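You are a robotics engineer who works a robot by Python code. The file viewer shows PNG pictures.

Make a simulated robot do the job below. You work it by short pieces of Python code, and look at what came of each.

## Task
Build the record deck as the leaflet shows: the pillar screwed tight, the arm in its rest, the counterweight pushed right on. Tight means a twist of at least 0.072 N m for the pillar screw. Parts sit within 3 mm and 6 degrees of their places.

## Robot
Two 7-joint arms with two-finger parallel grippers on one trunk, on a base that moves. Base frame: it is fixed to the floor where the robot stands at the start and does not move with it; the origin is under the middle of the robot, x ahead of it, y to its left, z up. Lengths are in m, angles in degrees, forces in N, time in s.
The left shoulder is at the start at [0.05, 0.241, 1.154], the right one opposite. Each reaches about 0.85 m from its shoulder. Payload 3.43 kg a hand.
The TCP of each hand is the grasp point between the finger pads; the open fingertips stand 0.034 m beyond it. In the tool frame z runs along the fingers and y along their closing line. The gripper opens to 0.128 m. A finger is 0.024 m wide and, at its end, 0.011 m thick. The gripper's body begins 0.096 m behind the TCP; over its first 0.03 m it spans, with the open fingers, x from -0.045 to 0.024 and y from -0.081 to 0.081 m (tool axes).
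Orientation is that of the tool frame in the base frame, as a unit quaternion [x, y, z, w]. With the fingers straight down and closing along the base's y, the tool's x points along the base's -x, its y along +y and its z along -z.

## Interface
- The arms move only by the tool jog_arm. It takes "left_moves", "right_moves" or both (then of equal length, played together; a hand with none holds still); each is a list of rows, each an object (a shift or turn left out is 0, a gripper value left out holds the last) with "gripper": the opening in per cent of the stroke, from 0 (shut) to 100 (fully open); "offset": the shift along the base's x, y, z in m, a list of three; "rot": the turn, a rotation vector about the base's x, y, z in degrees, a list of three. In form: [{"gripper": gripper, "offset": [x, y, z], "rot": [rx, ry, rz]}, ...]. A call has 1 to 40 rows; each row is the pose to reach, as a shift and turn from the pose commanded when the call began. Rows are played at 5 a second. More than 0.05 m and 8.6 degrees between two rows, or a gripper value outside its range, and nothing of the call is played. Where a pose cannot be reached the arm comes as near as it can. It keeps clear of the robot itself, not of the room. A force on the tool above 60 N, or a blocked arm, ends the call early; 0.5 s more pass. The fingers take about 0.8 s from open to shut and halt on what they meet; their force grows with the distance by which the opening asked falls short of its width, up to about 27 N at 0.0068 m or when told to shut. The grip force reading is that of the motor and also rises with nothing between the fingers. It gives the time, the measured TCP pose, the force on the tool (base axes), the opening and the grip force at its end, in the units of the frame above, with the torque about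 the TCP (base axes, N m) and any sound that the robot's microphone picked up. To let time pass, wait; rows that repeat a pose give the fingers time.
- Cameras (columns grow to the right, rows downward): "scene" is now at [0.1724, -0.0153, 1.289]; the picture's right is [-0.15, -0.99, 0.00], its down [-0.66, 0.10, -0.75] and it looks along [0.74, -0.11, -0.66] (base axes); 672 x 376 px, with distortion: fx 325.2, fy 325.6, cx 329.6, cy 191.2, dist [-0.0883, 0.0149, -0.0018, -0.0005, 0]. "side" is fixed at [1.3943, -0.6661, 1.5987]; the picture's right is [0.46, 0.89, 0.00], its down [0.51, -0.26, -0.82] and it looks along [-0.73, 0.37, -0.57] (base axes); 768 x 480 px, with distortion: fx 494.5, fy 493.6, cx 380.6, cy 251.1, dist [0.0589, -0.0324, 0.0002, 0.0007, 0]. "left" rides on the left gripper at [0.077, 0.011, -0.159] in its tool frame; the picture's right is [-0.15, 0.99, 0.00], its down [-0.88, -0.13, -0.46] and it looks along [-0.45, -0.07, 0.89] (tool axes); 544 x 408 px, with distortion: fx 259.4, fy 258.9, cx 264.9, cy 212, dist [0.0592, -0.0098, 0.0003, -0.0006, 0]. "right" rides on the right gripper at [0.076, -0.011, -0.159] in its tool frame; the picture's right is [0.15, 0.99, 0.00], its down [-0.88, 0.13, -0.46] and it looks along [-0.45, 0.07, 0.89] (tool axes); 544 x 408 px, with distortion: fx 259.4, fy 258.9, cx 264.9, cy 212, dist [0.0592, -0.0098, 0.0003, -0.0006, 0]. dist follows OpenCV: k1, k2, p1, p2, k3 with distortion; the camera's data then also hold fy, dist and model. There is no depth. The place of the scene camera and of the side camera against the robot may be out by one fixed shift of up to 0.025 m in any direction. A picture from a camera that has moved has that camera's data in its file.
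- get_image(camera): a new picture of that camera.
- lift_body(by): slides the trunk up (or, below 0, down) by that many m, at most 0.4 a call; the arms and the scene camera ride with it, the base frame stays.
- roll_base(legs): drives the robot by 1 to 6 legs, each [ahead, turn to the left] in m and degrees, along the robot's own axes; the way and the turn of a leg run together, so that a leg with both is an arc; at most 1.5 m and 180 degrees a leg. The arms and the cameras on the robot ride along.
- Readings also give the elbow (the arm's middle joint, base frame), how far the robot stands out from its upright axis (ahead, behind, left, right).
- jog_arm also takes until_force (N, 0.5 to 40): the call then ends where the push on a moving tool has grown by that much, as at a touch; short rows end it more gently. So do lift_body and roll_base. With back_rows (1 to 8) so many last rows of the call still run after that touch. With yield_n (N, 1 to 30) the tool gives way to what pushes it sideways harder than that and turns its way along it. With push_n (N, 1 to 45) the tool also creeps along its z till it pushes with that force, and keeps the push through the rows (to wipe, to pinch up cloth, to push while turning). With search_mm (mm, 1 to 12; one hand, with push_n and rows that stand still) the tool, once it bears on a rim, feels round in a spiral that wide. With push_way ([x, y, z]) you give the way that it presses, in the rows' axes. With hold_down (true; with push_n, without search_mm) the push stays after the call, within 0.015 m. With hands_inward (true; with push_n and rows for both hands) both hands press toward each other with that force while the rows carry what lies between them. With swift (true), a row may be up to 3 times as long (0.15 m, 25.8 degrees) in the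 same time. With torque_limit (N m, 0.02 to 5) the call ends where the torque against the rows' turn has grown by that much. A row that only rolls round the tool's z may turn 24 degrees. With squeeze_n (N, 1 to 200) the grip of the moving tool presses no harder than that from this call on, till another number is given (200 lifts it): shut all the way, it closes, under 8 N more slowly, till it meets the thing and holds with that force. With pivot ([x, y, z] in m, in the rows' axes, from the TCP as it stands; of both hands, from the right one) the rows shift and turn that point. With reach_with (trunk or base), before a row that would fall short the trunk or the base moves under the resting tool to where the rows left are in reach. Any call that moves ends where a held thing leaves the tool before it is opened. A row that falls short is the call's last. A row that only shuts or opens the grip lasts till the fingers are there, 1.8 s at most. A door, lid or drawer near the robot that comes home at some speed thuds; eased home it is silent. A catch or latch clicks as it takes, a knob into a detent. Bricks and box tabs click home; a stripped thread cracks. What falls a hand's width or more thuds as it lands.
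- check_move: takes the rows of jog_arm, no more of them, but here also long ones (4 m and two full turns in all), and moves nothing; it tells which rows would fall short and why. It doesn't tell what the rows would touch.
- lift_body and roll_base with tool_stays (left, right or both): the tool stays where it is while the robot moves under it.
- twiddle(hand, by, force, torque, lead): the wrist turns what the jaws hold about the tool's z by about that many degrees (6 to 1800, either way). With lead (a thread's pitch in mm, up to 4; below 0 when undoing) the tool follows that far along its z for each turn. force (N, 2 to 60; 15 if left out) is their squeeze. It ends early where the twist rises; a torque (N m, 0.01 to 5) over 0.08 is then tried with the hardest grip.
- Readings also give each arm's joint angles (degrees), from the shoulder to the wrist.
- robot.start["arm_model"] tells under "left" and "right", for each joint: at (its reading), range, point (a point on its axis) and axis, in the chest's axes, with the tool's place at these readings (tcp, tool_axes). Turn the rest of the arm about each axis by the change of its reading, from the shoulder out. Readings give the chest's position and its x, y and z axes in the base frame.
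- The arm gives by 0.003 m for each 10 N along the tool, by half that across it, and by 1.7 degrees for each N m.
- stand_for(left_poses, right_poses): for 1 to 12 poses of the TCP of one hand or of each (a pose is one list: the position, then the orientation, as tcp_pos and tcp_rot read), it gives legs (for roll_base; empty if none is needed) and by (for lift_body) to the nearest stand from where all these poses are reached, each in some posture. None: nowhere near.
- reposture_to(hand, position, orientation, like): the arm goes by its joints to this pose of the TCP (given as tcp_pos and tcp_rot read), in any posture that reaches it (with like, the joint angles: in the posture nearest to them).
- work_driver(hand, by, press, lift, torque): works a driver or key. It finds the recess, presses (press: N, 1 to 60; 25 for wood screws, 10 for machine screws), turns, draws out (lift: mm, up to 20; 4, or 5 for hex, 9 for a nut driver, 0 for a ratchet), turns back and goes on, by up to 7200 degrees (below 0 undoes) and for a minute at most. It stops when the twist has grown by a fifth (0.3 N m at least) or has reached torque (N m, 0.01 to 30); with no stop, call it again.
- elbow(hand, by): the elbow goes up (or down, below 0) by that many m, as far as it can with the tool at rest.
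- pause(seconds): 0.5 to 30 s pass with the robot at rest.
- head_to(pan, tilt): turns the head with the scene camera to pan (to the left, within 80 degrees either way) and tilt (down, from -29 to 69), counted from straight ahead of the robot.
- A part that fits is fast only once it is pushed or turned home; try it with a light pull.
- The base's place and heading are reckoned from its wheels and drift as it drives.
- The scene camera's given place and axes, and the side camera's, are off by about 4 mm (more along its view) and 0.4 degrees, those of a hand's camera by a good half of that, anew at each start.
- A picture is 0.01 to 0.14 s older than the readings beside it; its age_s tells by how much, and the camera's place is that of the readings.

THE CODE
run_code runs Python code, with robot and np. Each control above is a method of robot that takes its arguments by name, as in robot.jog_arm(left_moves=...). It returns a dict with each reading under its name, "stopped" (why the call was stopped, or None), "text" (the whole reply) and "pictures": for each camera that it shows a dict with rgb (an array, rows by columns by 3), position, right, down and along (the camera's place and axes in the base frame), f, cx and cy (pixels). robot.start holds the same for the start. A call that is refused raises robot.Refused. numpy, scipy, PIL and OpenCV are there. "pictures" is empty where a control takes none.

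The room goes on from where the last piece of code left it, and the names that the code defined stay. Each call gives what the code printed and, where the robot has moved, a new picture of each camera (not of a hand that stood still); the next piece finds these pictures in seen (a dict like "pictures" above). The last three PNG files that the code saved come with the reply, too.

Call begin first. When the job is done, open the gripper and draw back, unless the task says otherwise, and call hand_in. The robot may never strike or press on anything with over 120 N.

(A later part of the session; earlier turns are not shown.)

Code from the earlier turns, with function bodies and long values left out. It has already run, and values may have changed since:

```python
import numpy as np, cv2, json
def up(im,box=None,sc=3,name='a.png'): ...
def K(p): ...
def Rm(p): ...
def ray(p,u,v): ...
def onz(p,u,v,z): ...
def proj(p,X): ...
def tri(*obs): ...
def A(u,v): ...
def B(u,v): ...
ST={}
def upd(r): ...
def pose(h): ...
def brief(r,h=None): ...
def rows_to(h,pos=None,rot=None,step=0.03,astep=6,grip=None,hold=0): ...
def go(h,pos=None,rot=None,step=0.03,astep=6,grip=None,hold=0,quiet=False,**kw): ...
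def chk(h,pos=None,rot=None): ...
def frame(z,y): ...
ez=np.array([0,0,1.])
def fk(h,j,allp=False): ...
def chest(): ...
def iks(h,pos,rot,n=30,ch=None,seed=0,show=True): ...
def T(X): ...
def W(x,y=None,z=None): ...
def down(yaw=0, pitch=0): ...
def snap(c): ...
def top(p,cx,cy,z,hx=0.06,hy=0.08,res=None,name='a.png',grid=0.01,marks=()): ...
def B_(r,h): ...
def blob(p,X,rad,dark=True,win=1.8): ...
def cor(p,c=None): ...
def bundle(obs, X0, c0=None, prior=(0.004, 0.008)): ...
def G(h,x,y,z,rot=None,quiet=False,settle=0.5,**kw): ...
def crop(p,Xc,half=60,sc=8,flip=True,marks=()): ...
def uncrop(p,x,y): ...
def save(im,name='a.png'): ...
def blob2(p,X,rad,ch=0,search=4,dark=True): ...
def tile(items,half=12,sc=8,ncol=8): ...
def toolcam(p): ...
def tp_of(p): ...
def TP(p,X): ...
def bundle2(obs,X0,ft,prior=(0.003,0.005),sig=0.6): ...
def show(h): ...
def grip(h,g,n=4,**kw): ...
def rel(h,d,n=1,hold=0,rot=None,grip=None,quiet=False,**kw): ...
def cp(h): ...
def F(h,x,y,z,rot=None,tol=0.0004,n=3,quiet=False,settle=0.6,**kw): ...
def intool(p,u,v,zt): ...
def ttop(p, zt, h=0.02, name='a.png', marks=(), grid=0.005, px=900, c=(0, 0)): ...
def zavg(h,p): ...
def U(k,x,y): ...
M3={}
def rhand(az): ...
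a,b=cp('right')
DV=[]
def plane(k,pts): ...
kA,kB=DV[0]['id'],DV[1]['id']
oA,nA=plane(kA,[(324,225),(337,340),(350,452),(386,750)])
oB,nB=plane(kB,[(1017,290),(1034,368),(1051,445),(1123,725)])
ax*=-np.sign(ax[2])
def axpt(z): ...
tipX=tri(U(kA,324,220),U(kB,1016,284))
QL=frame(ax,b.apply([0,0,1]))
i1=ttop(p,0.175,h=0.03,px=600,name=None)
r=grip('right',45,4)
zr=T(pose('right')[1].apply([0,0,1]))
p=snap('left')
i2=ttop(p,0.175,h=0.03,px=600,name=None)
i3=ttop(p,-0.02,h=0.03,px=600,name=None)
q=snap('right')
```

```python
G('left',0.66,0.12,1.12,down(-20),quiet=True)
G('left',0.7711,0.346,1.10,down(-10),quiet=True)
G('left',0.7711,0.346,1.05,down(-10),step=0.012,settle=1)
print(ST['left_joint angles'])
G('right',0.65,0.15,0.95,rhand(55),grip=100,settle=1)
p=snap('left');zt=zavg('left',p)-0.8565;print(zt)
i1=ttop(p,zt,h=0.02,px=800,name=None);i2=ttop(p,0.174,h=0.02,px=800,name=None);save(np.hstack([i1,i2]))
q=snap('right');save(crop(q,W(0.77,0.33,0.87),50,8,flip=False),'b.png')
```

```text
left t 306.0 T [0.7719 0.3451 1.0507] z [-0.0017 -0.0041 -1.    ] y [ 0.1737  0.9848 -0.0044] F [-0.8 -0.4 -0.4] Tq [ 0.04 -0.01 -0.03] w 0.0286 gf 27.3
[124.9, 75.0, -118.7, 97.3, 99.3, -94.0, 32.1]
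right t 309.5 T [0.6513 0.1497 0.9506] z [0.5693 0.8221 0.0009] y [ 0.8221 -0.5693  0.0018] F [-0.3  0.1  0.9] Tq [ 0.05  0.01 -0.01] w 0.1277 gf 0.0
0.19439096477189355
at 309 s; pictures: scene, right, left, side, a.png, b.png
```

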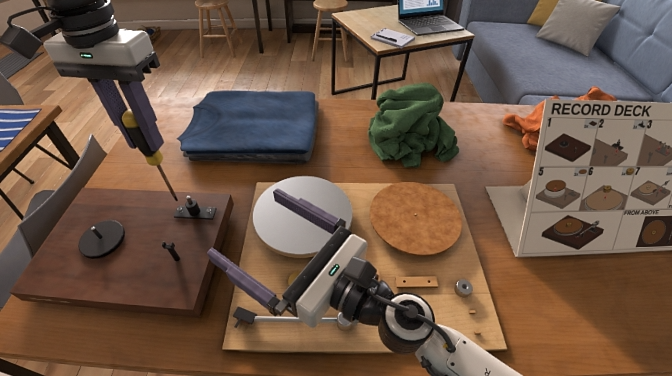

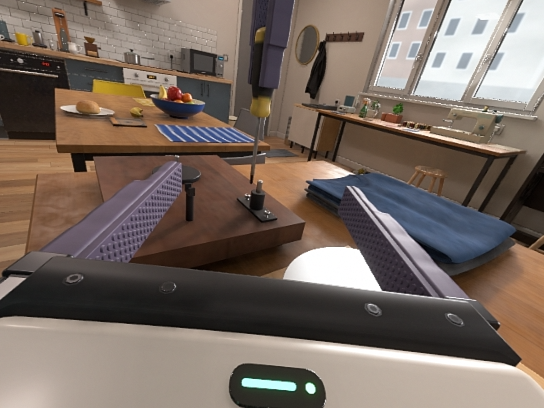

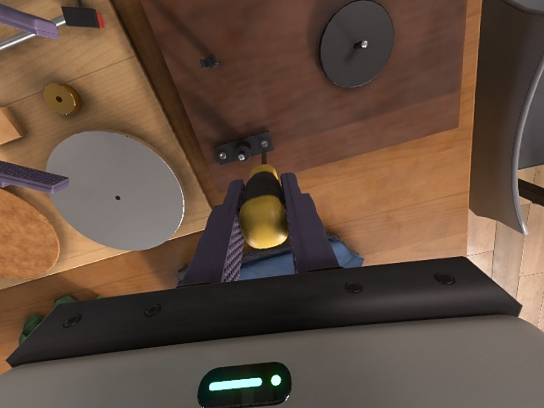

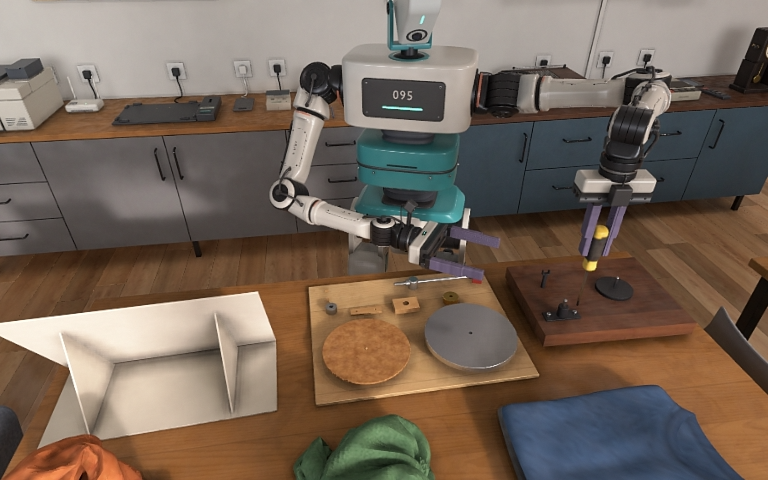

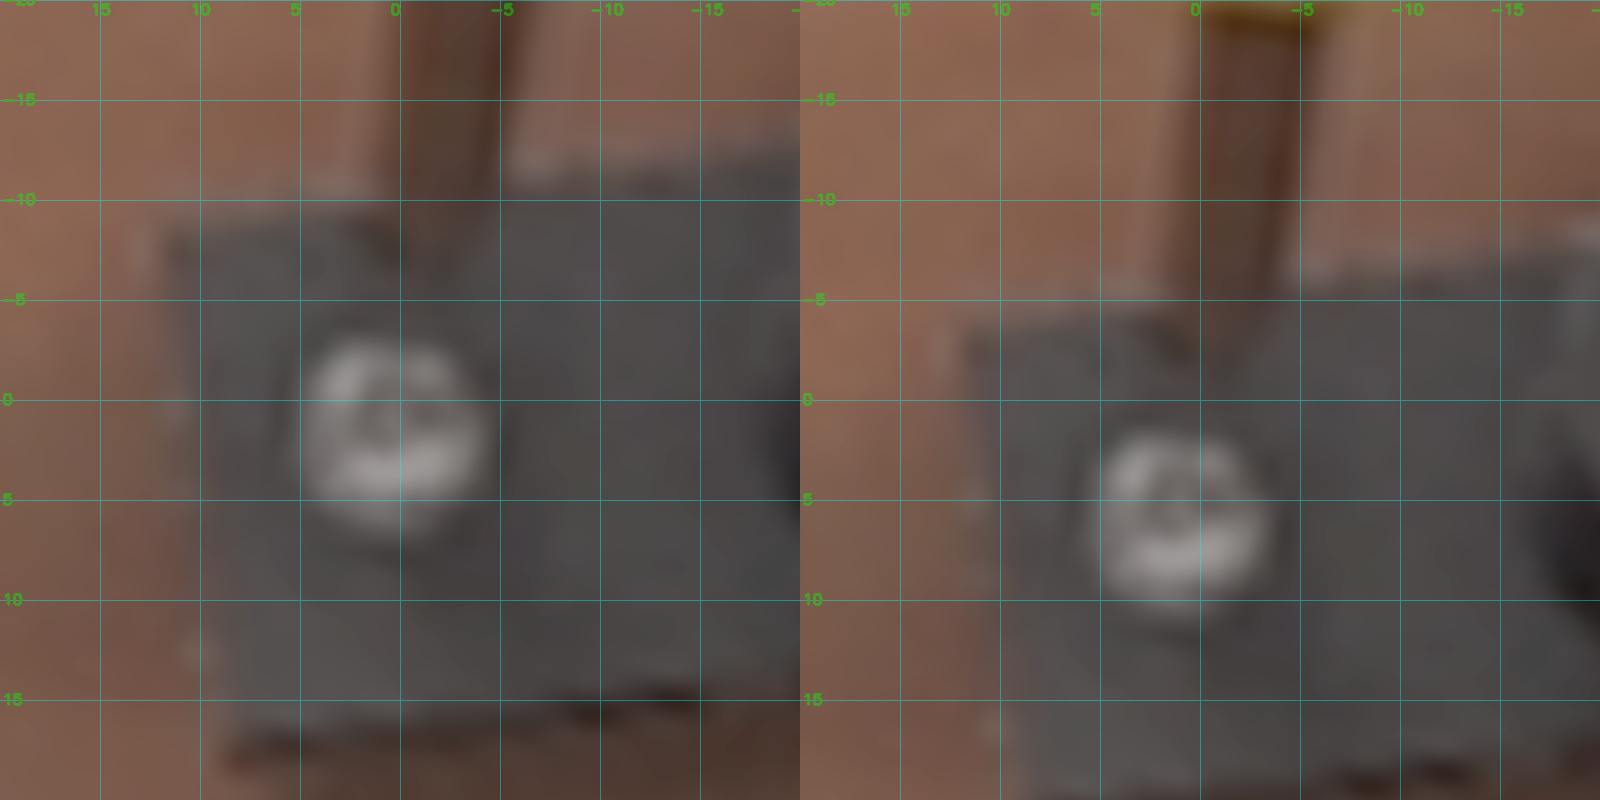

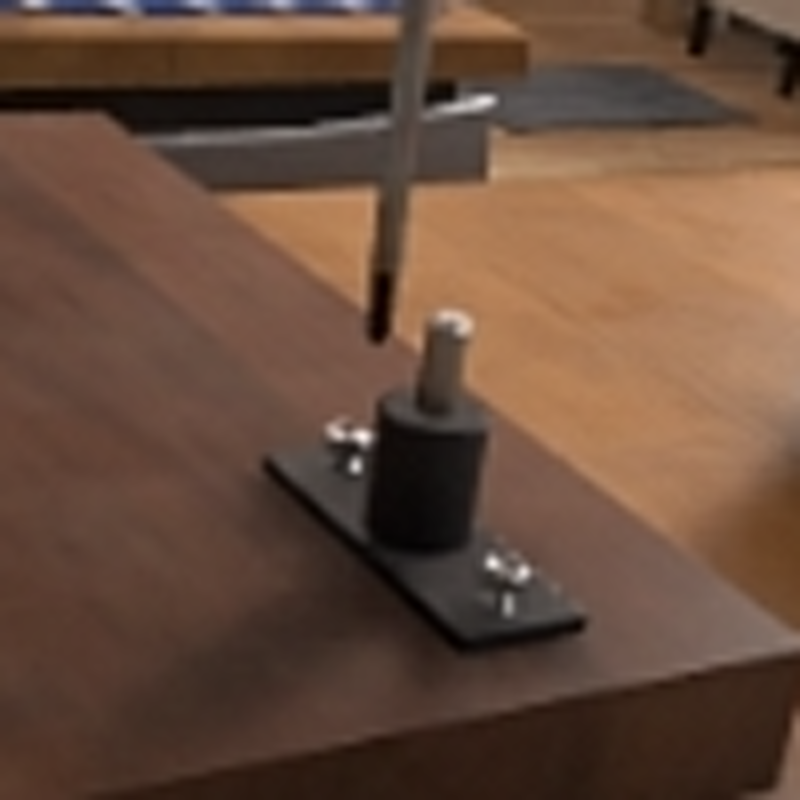

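```python
def look_screw(S,zs=0.8565):
    p=snap('left');zt=zavg('left',p)-zs;print('head at tool z',zt,T(tp_of(p)[0]))
    i1=ttop(p,zt,h=0.02,px=700,name=None)
    q=snap('right');i2=crop(q,W(S[0],S[1],0.865),25,14,flip=False);save(np.hstack([i1,i2]))
rel('left',(-0.0022,0.0016,-0.011),n=6,hold=3)
look_screw(M3['sL'])
```

```text
left t 311.3 T [0.7707 0.3497 1.0398] z [-0.0017 -0.0041 -1.    ] y [ 0.1737  0.9848 -0.0044] F [ 0.3  0.4 -0.2] Tq [-0.02 -0.01 -0.02] w 0.0286 gf 26.9
  > left joints allow a turn about the tool's z of: [200.0, -140.0]
head at tool z 0.1833660827874235 [0.7704 0.3494 1.0399]
at 311 s; pictures: scene, right, left, side, a.png
```

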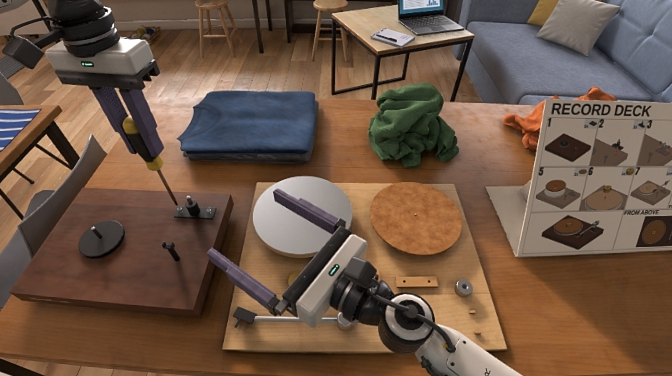

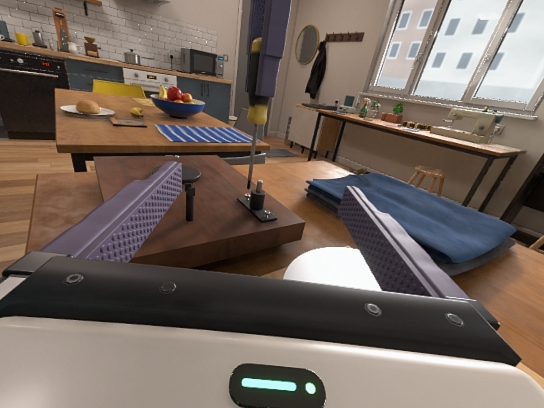

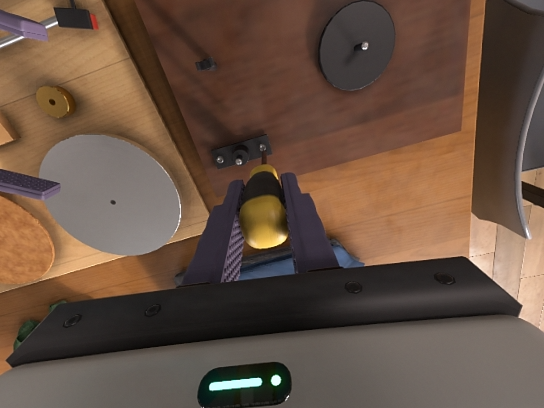

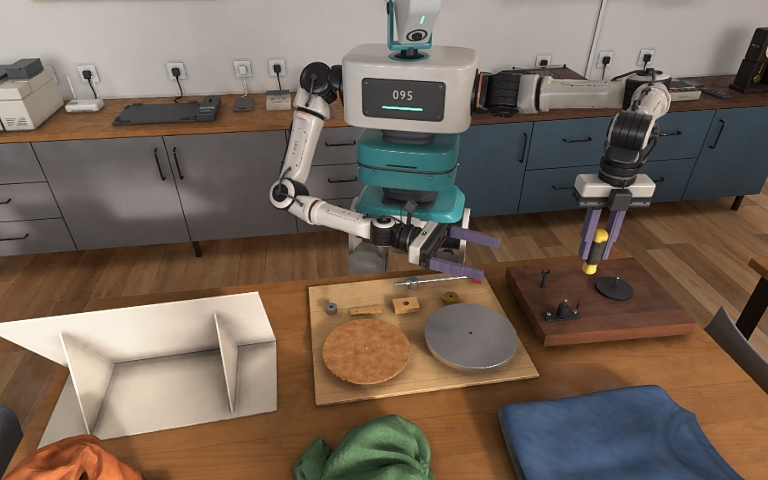

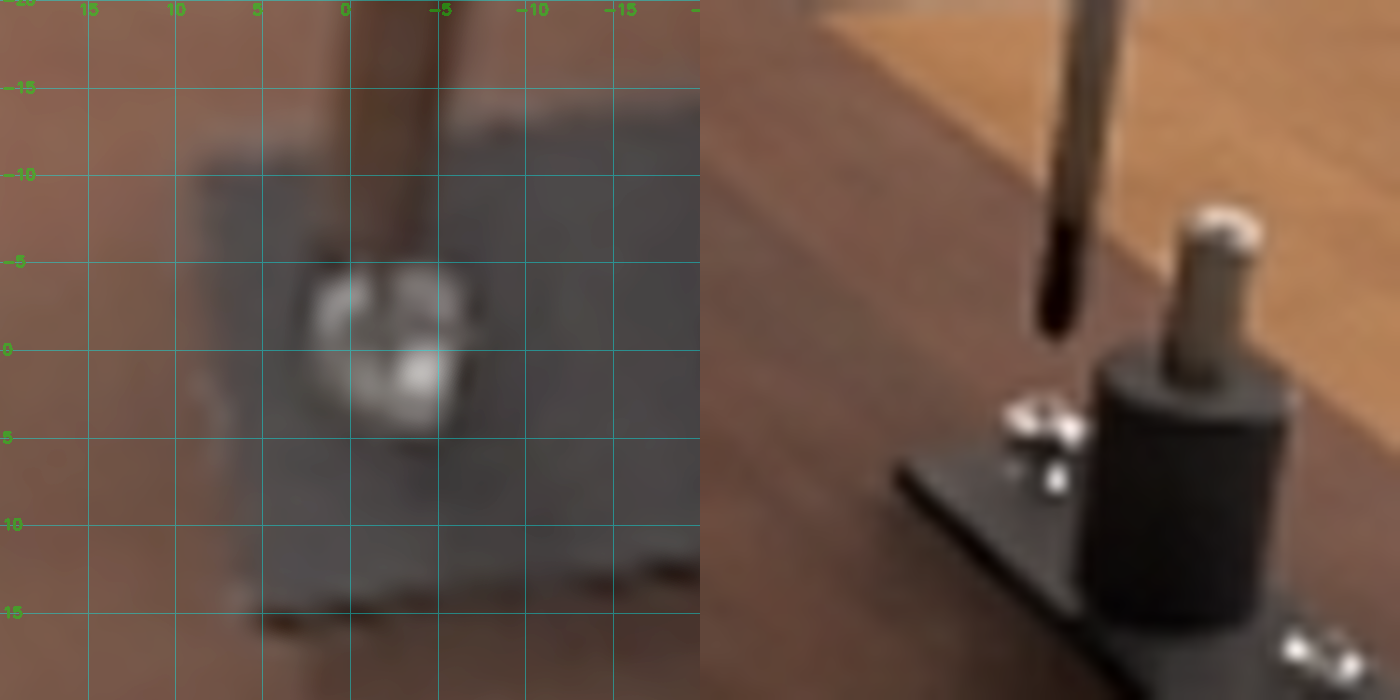

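```python
rel('left',(-0.0005,-0.001,-0.002),n=2,hold=2)
r=robot.work_driver(hand='left',by=2600,press=10,lift=4,torque=0.11)
B_(r,'left');print({k:v for k,v in r.items() if not k.startswith(('left_','right_','text','pictures','chest'))})
look_screw(M3['sL'])
```

```text
left t 312.2 T [0.7702 0.348  1.0383] z [-0.0019 -0.0021 -1.    ] y [ 0.1737  0.9848 -0.0024] F [-0.2 -0.6 -0.4] Tq [-0.    0.01 -0.02] w 0.0286 gf 26.6
  > left joints allow a turn about the tool's z of: [200.0, -140.0]
left t 373.7 T [0.7704 0.3481 1.033 ] z [ 0.0071 -0.0046 -1.    ] y [ 0.1194 -0.9928  0.0054] F [-0.2 -0.8 -0.2] Tq [-0.01 -0.   -0.01] w 0.0283 gf 26.9
  > turned: 666.0
{'stopped': None, 'time_s': 373.7, 'trunk travel left (down, up)': [-0.386, 0.015], 'robot x, y, heading': [0.229, 0.0148, -39.5], 'stands out': [0.514, 0.28, 0.6, 0.352], 'head pan, tilt': [22.1, 48.0], 'turned': 666.0}
head at tool z 0.1754860508827154 [0.7705 0.3485 1.031 ]
at 374 s; pictures: scene, left, side, a.png
```

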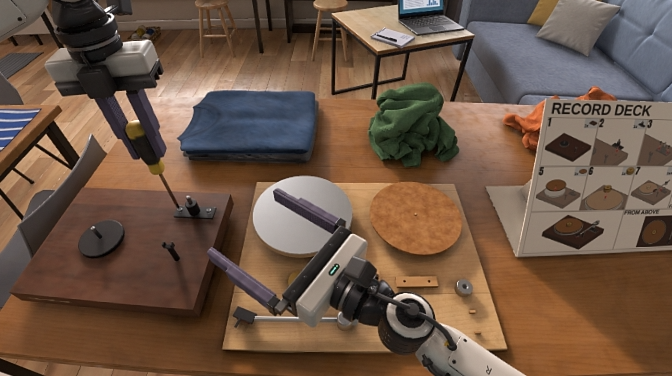

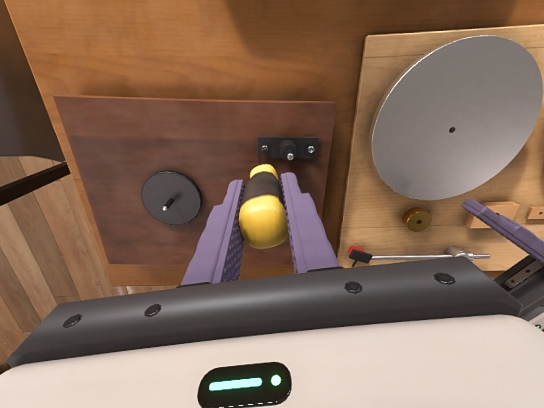

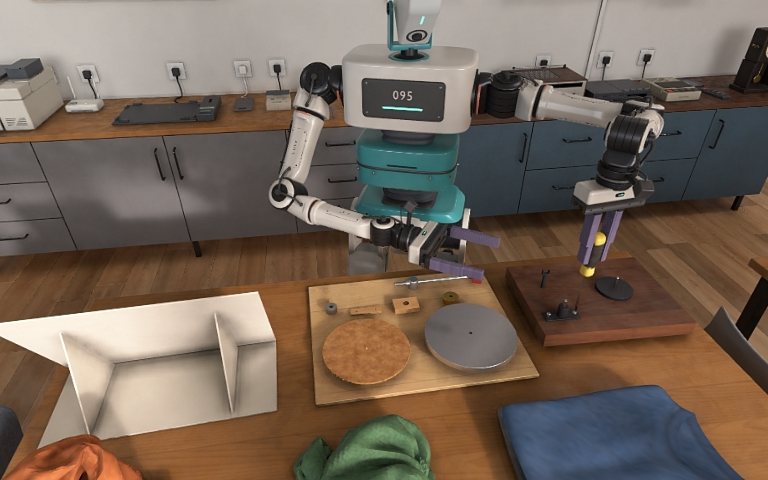

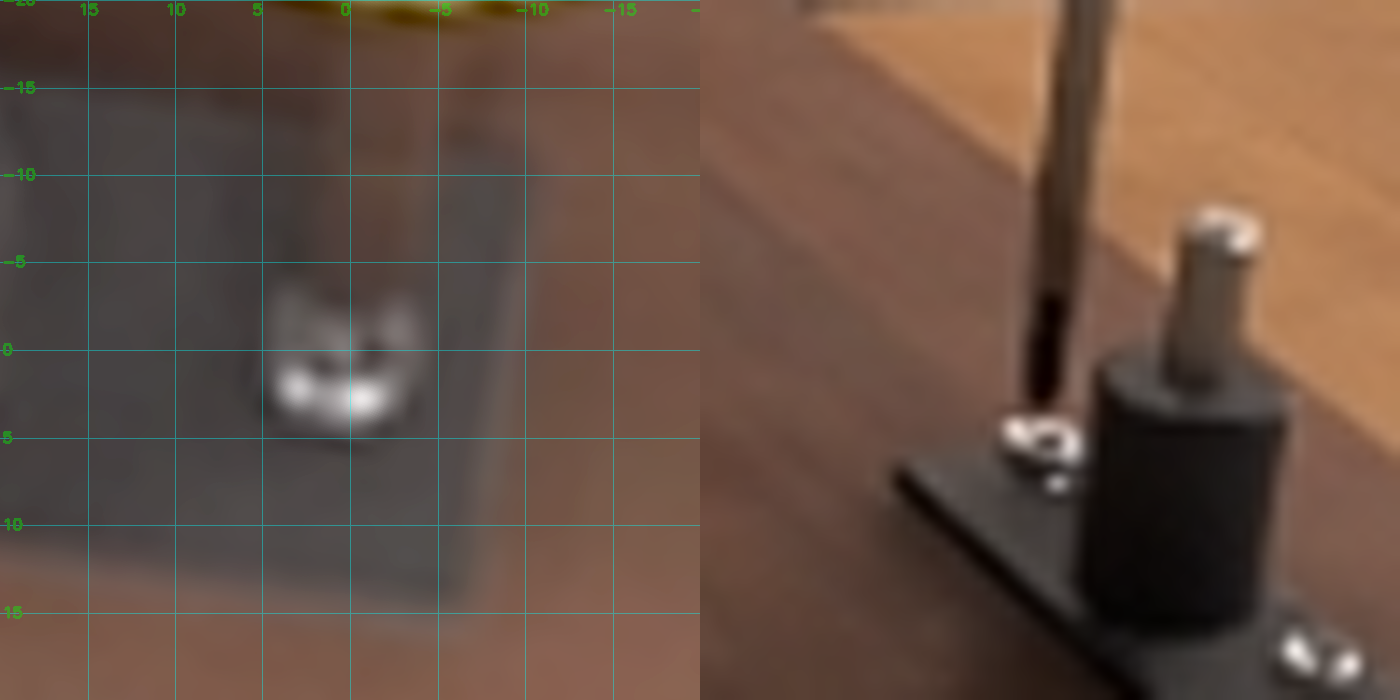

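```python
rel('left',(0,0,0.001),n=1,hold=1,quiet=True)
r=robot.work_driver(hand='left',by=2000,press=10,lift=4,torque=0.11)
B_(r,'left');print(ST['left_joint angles'])
look_screw(M3['sL'],0.854)
```

```text
left t 422.5 T [0.7701 0.3478 1.03  ] z [ 0.0071 -0.0014 -1.    ] y [ 0.4513 -0.8924  0.0045] F [ 0.1 -0.3 -1. ] Tq [-0.02  0.03 -0.01] w 0.0283 gf 27.0
  > turned: 912.0
[55.5, 72.8, -39.6, 99.4, 82.7, -108.0, -110.5]
head at tool z 0.17502853345663716 [0.7697 0.3475 1.0281]
at 423 s; pictures: scene, left, side, a.png
```

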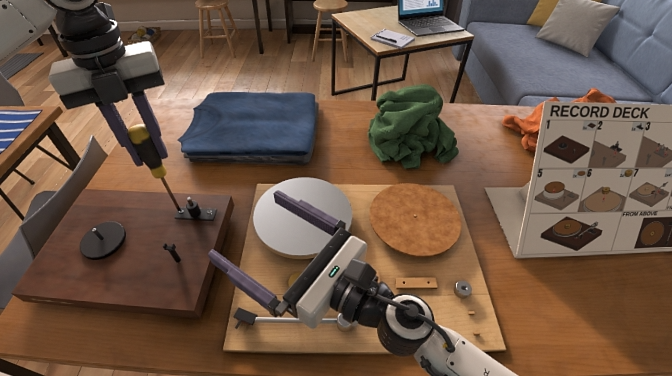

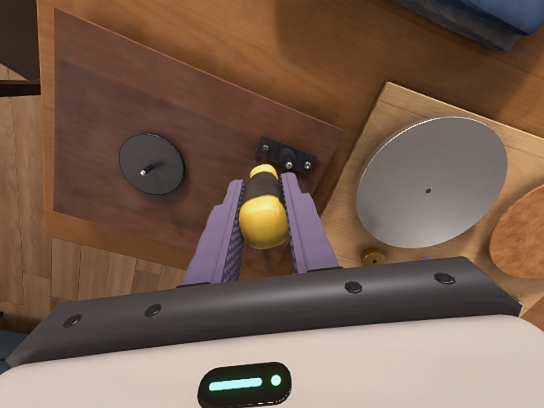

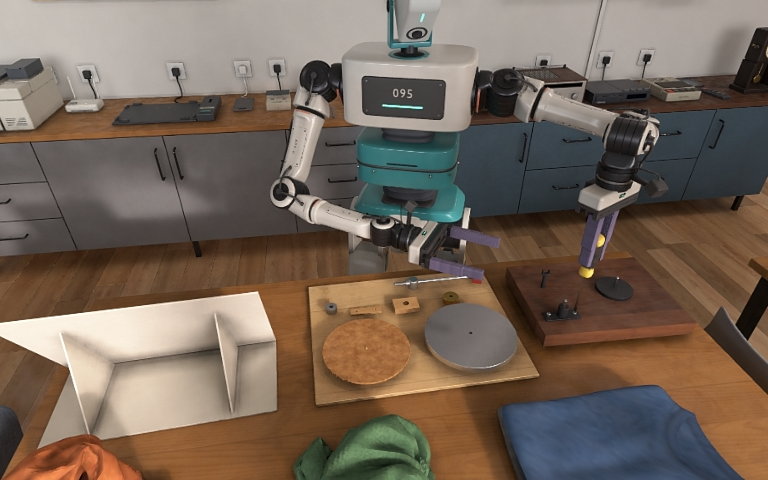

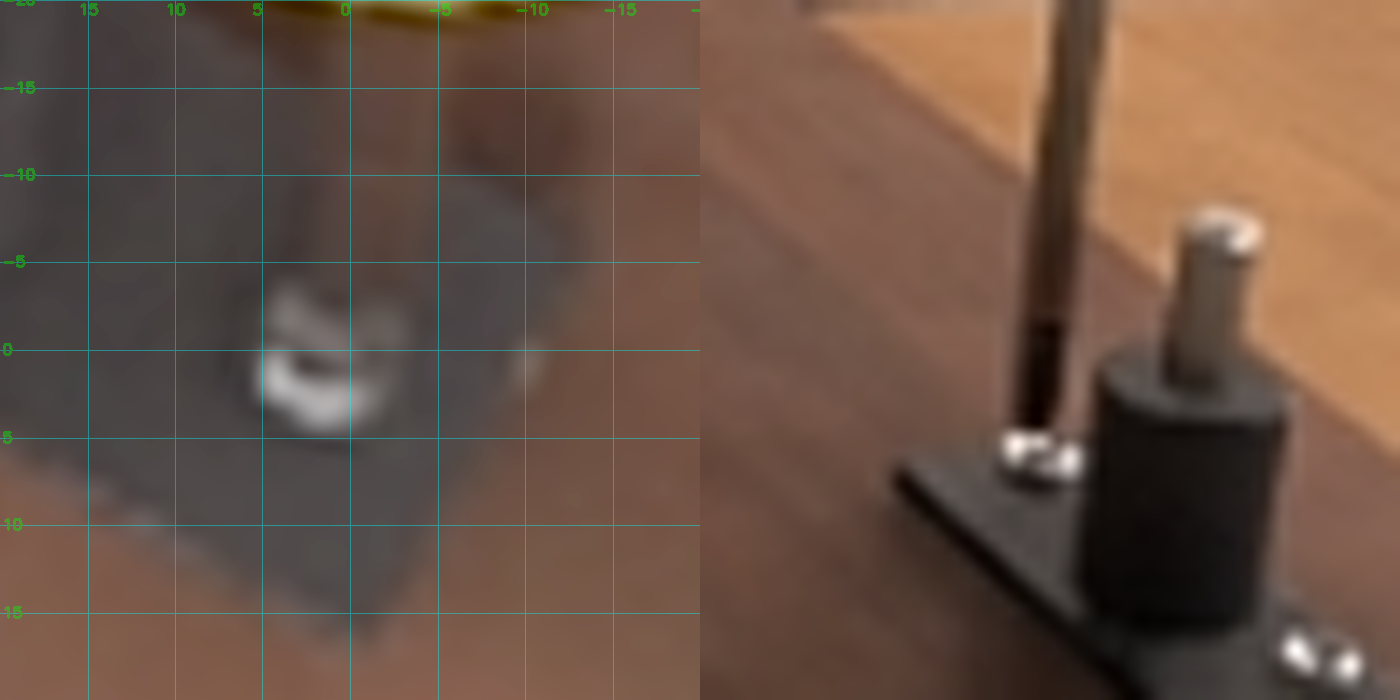

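```python
rel('left',(0,0,0.0015),n=1,hold=1,quiet=True)
r=robot.work_driver(hand='left',by=1500,press=10,lift=4,torque=0.11)
B_(r,'left');print(ST['left_joint angles'])
look_screw(M3['sL'],0.852)
```

```text
left t 450.1 T [0.7698 0.347  1.0238] z [ 0.0082 -0.0005 -1.    ] y [ 0.0573 -0.9984  0.001 ] F [-0.2  0.6 -0.9] Tq [-0.04 -0.    0.01] w 0.0283 gf 27.5
STOPPED the twist has grown
  > turned: 36.0
  > stopped: the twist has grown
[56.1, 73.0, -40.9, 99.5, 82.7, -107.1, -133.6]
head at tool z 0.17256838941347208 [0.7702 0.3463 1.0253]
at 450 s; pictures: scene, right, left, side, a.png
```

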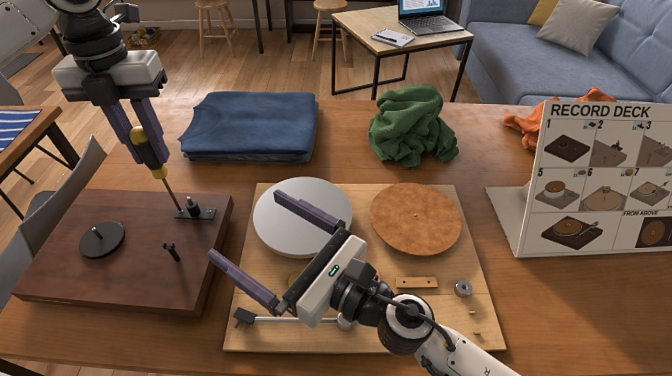

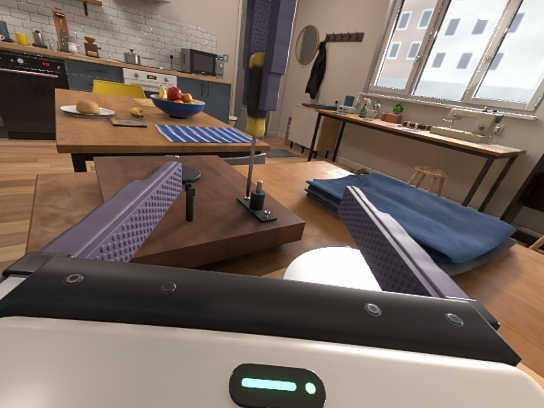

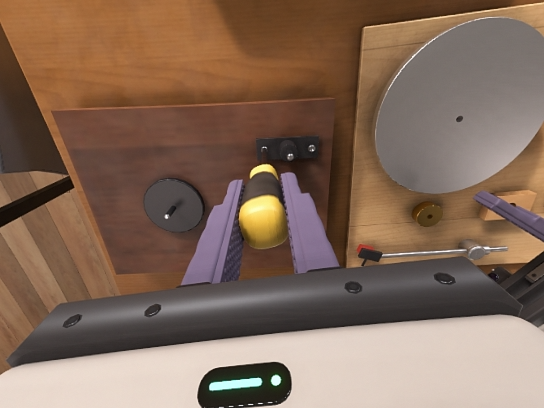

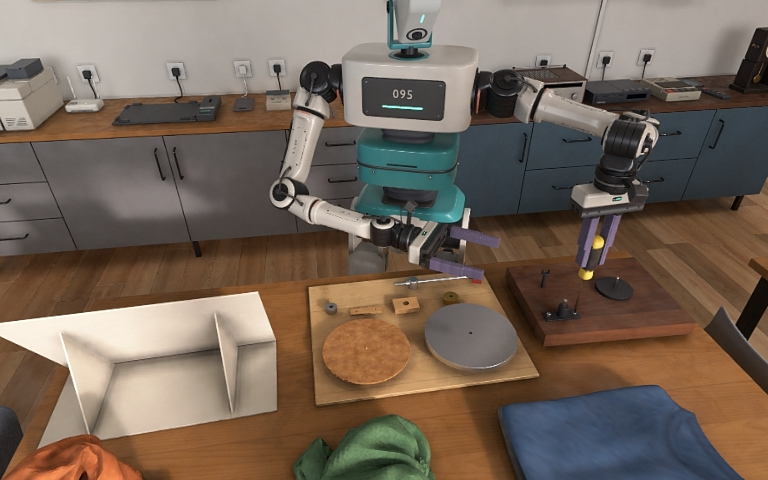

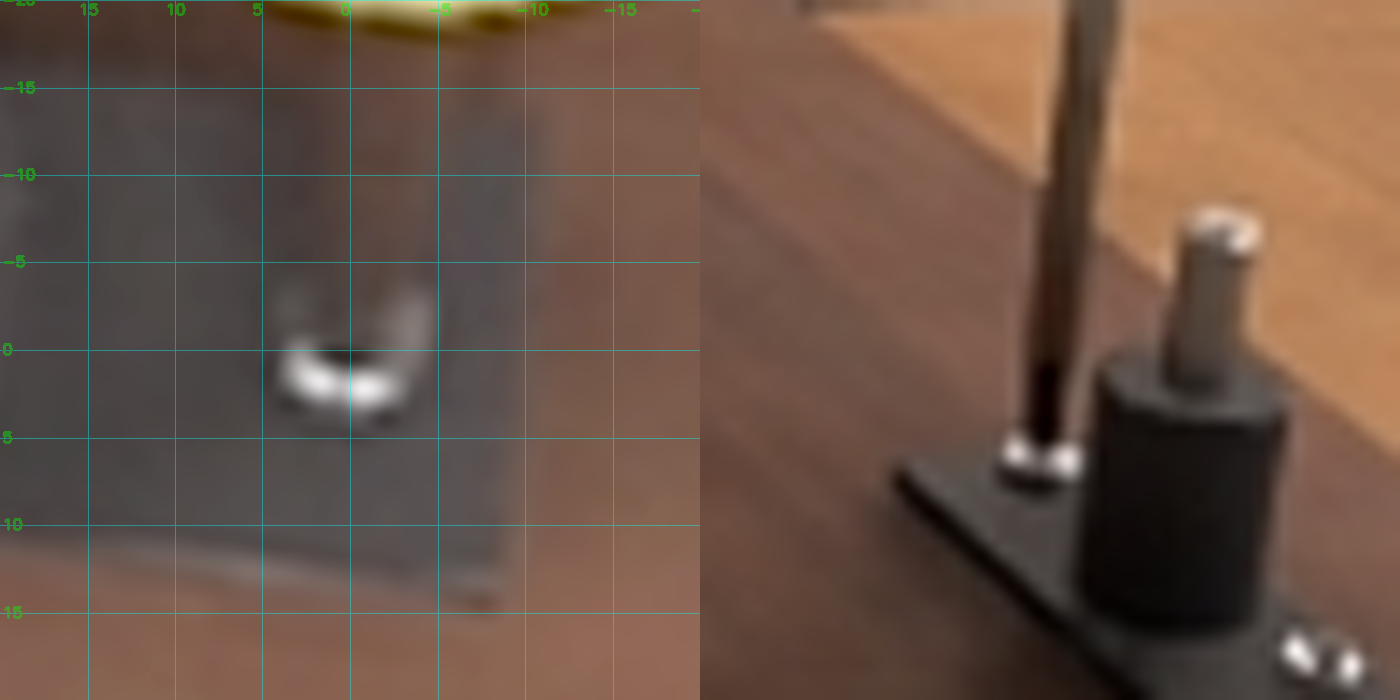

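```python
def ft(h,n=8):
    Fs=[];Ts=[]
    for i in range(n):
        r=upd(robot.pause(seconds=0.5));Fs.append(T(r[h+'_force']));Ts.append(T(r[h+'_torque']))
    return np.mean(Fs,0),np.mean(Ts,0)
f0,t0=ft('left',10);print('free',f0,t0)
r=robot.jog_arm(left_moves=[{'offset':[0,0,0]}]*8,push_n=10,hold_down=True);B_(r,'left')
f,t=ft('left');print('pressed',f,t)
def turnstep(deg):
    z=pose('left')[1].apply([0,0,1])
    r=robot.jog_arm(left_moves=[{'rot':list(map(float,z*deg))}]*3,push_n=10,hold_down=True,torque_limit=0.15);upd(r)
    odd=[l for l in r['text'].split('\n') if not l.startswith(('time_s','left_','right_','trunk travel','robot x','stands out','chest','head pan')) and 'joints allow' not in l]
    f,t=ft('left',6);print('j7',ST['left_joint angles'][6],'z %.4f'%ST['left_tcp_pos'][2],'F',np.round(f,1),'T',np.round(t,3),odd);return t[2]-t0[2]
for i in range(6):
    if turnstep(1.5)>0.07:break
```

```text
free [-0.2815 -0.0062 -0.21  ] [-0.0045 -0.0088  0.038 ]
left t 456.9 T [0.7695 0.347  1.0238] z [ 0.0122  0.0003 -0.9999] y [ 0.0633 -0.998   0.0005] F [-0.5 -0.1  9.8] Tq [0.01 0.07 0.05] w 0.0283 gf 26.8
  > left joints allow a turn about the tool's z of: [30.0, -300.0]
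pressed [-0.1839  0.1642  9.2   ] [ 0.0682  0.0862 -0.0037]
j7 -135.0 z 1.0238 F [-0.2  0.3  9.5] T [0.045 0.105 0.058] []
j7 -136.4 z 1.0238 F [-0.2  0.1  9. ] T [0.055 0.089 0.023] []
j7 -137.7 z 1.0238 F [-0.5  0.5  9.2] T [0.037 0.087 0.042] []
j7 -139.5 z 1.0245 F [-0.5  0.1  9.1] T [0.055 0.075 0.022] []
j7 -140.9 z 1.0245 F [-0.6 -0.   9.1] T [0.013 0.086 0.018] []
j7 -142.3 z 1.0241 F [-0.   0.   9.4] T [-0.015  0.063  0.02 ] []
at 486 s; pictures: scene, right, left, side
```

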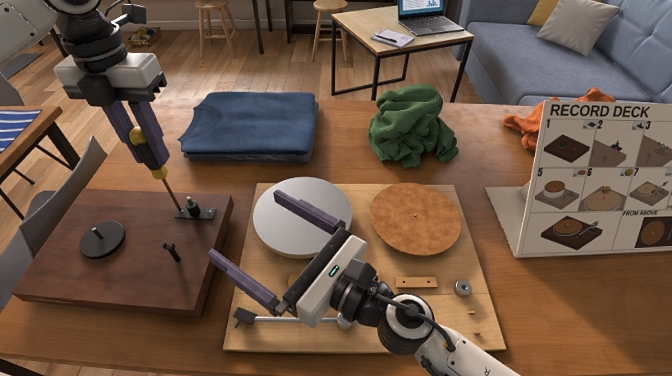

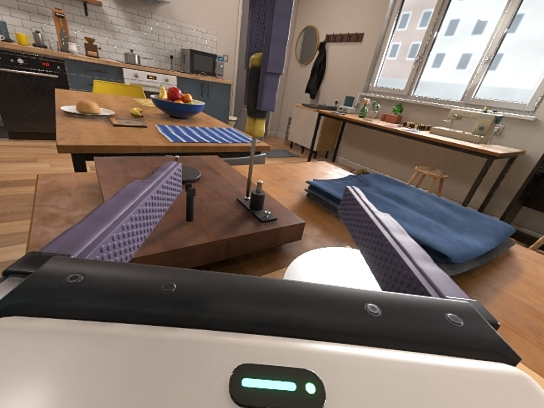

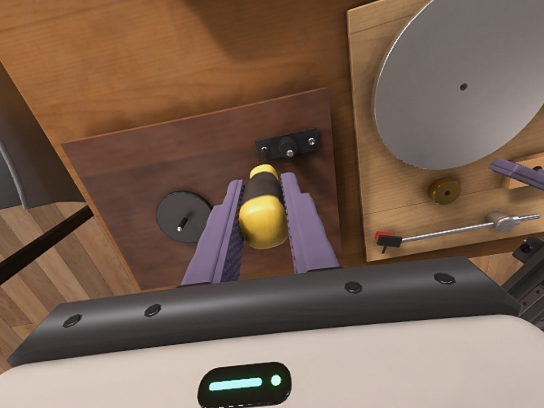

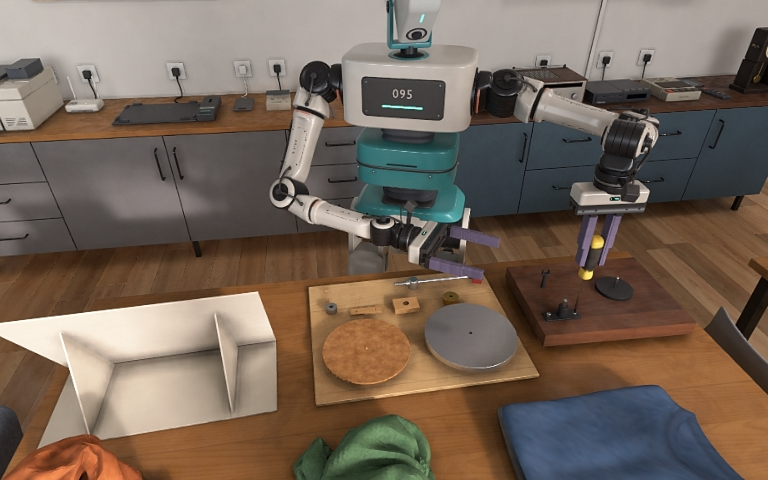

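```python
print([robot.pause(seconds=0.5)['left_torque'][2] for i in range(6)]);t0[2]=0.0
for i in range(10):
    if turnstep(2)>0.085:break
```

```text
[0.01, 0.05, 0.02, 0.06, 0.03, 0.06]
j7 -144.8 z 1.0241 F [-0.4 -0.8  9.3] T [-0.098  0.07   0.037] []
j7 -146.9 z 1.0241 F [-0.1 -1.   9. ] T [-0.076  0.102  0.023] []
j7 -148.4 z 1.0245 F [-0.5 -0.4  9.5] T [-0.062  0.096  0.047] []
j7 -150.8 z 1.0237 F [-0.4 -0.1  9.1] T [-0.071  0.108  0.035] []
j7 -152.2 z 1.0252 F [-0.5 -0.5  9.6] T [-0.036  0.092  0.022] []
j7 -154.5 z 1.0242 F [-0. -0.  9.] T [-0.032  0.089  0.068] []
j7 -156.7 z 1.0228 F [-0.6 -0.3  9. ] T [-0.068  0.104  0.058] []
j7 -158.5 z 1.0245 F [-0.3 -0.3  9. ] T [-0.061  0.087  0.043] []
j7 -160.7 z 1.0238 F [-0.4  0.   9.2] T [-0.067  0.115  0.04 ] []
j7 -162.5 z 1.0240 F [-0.4 -0.3  8.8] T [-0.076  0.117  0.033] []
at 531 s; pictures: scene, left, side
```

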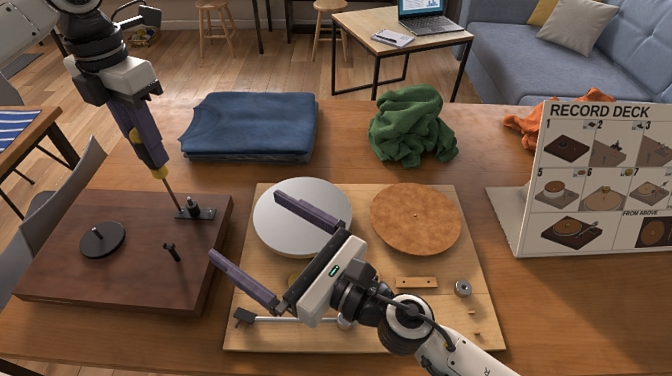

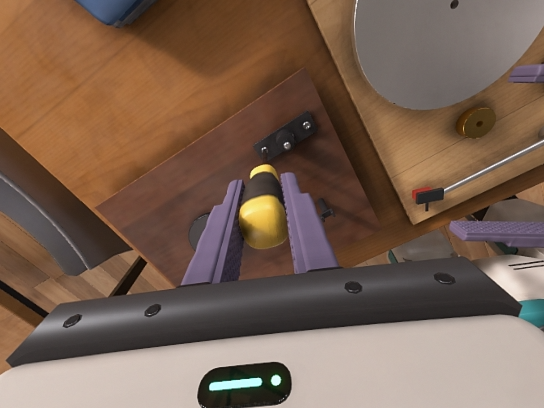

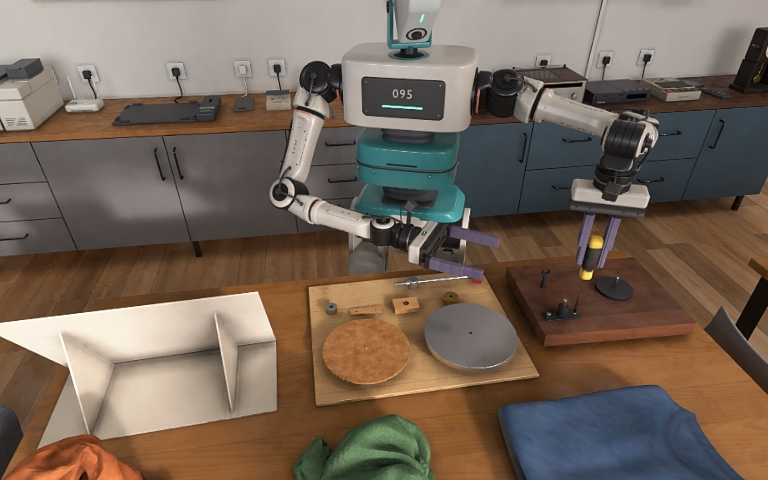

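```python
show('left')
rel('left',(0,0,0.02),n=5)
f1,t1=ft('left',10);print('free',f1,t1)
G('right',0.70,0.215,0.925,rhand(50),settle=1)
q=snap('right');save(crop(q,W(0.77,0.315,0.86),45,12,flip=False,marks=[W(0.7711,0.3462,0.8483),W(0.7685,0.2867,0.8483)]),'a.png')
```

```text
left t 531.1 T [0.7706 0.3455 1.024 ] z [ 0.0119 -0.0028 -0.9999] y [-0.4258 -0.9048 -0.0025] F [-0.3 -0.7  8.7] Tq [-0.11  0.1   0.07] w 0.0283 gf 27.4
left t 532.4 T [0.7706 0.3455 1.0388] z [ 0.0102  0.0033 -0.9999] y [-0.4274 -0.904  -0.0074] F [ 0.5  0.3 -0.7] Tq [ 0.02 -0.   -0.01] w 0.0283 gf 26.4
  > left joints allow a turn about the tool's z of: [10.0, -330.0]
free [-0.1234 -0.008  -0.67  ] [0.0038 0.0012 0.005 ]
right t 539.6 T [0.6984 0.2128 0.9225] z [ 0.6469  0.7625 -0.0023] y [ 0.7625 -0.6469 -0.0021] F [-0.3  0.1 -0.1] Tq [-0.01  0.03 -0.01] w 0.1277 gf 0.0
at 540 s; pictures: scene, right, left, side, a.png
```

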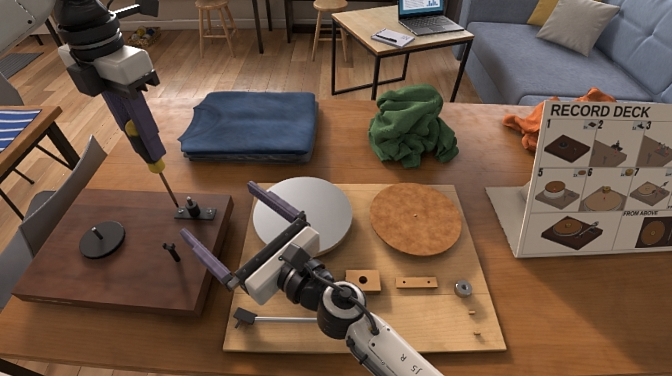

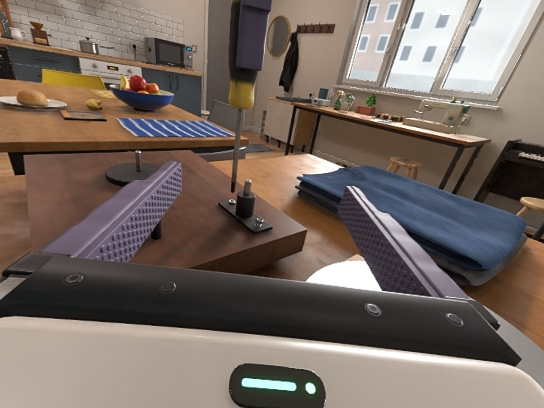

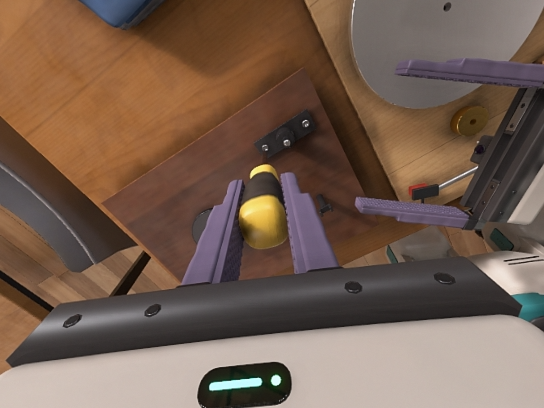

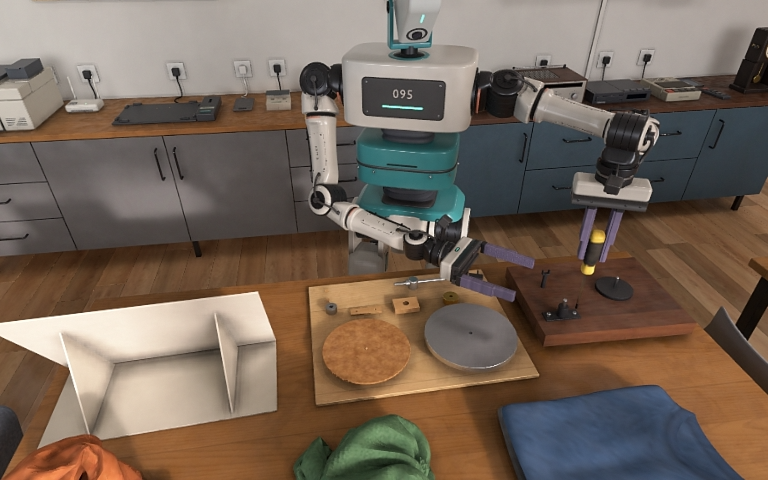

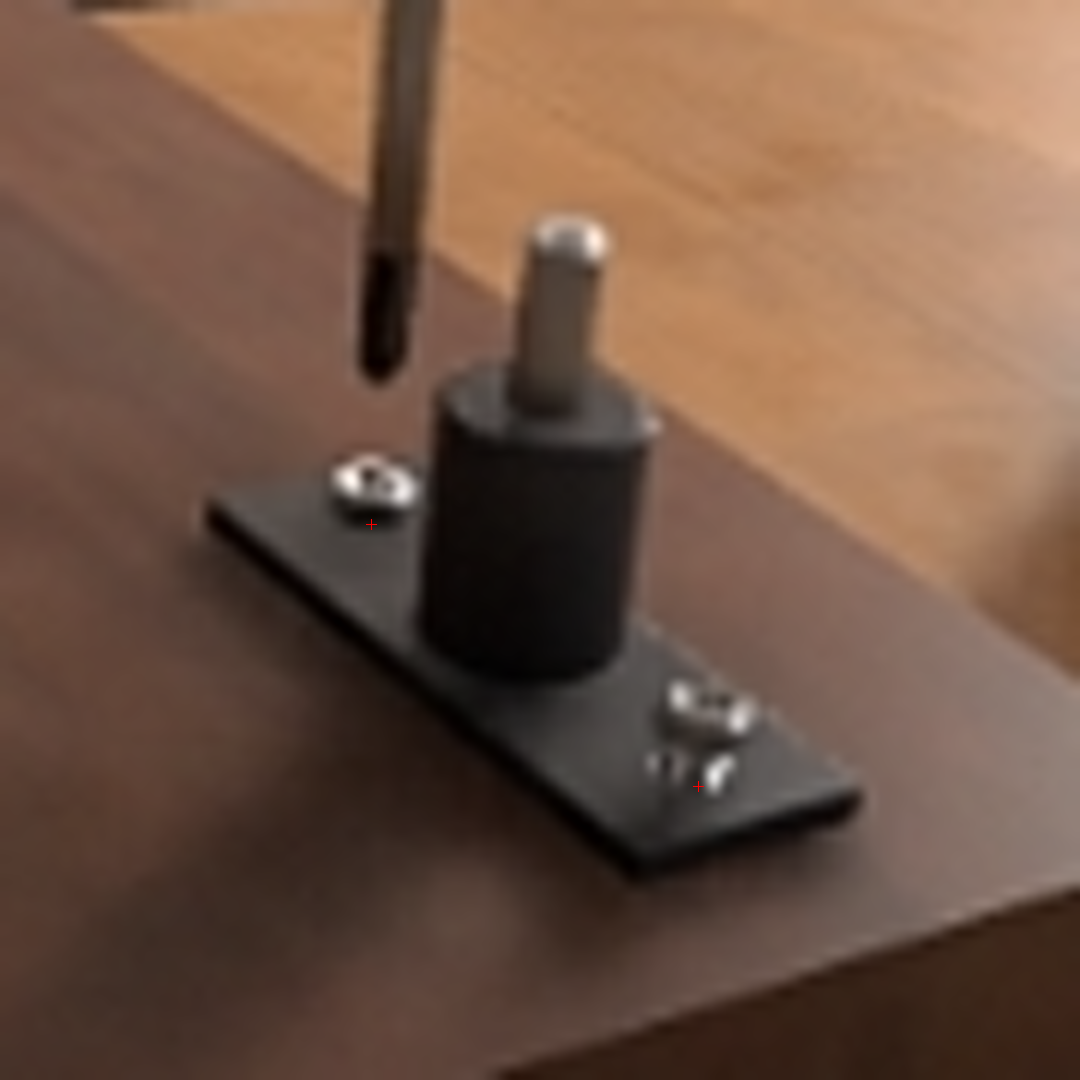

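```python
TIP=np.array([-0.002,-0.0006,0.174])
def over(S,yaw,z):
    q=down(yaw);o=T(q.apply(TIP));return (S[0]-o[0],S[1]-o[1],z)
G('left',*over(M3['sL'],-115,1.04),down(-115),quiet=True,astep=8)
G('left',*over(M3['sL'],-22,1.04),down(-22),quiet=True,astep=8)
G('left',*over(M3['sL'],-22,1.034),down(-22),step=0.002)
def look_screw(S,zs=0.8565):
    p=snap('left');zt=zavg('left',p)-zs;print('head at tool z',zt,T(tp_of(p)[0]))
    i1=ttop(p,zt,h=0.02,px=700,name=None,marks=[TIP])
    q=snap('right');i2=crop(q,W(S[0],S[1],0.862),25,14,flip=False);save(np.hstack([i1,i2]))
look_screw(M3['sL'],0.853)
```

```text
left t 547.9 T [0.7699 0.3469 1.0341] z [-0.0021 -0.0019 -1.    ] y [ 0.3747  0.9271 -0.0026] F [-0.7 -0.8 -1.3] Tq [ 0.01 -0.01 -0.03] w 0.0283 gf 26.9
head at tool z 0.18191522406798177 [0.769  0.3474 1.0357]
at 548 s; pictures: scene, right, left, side, a.png
```

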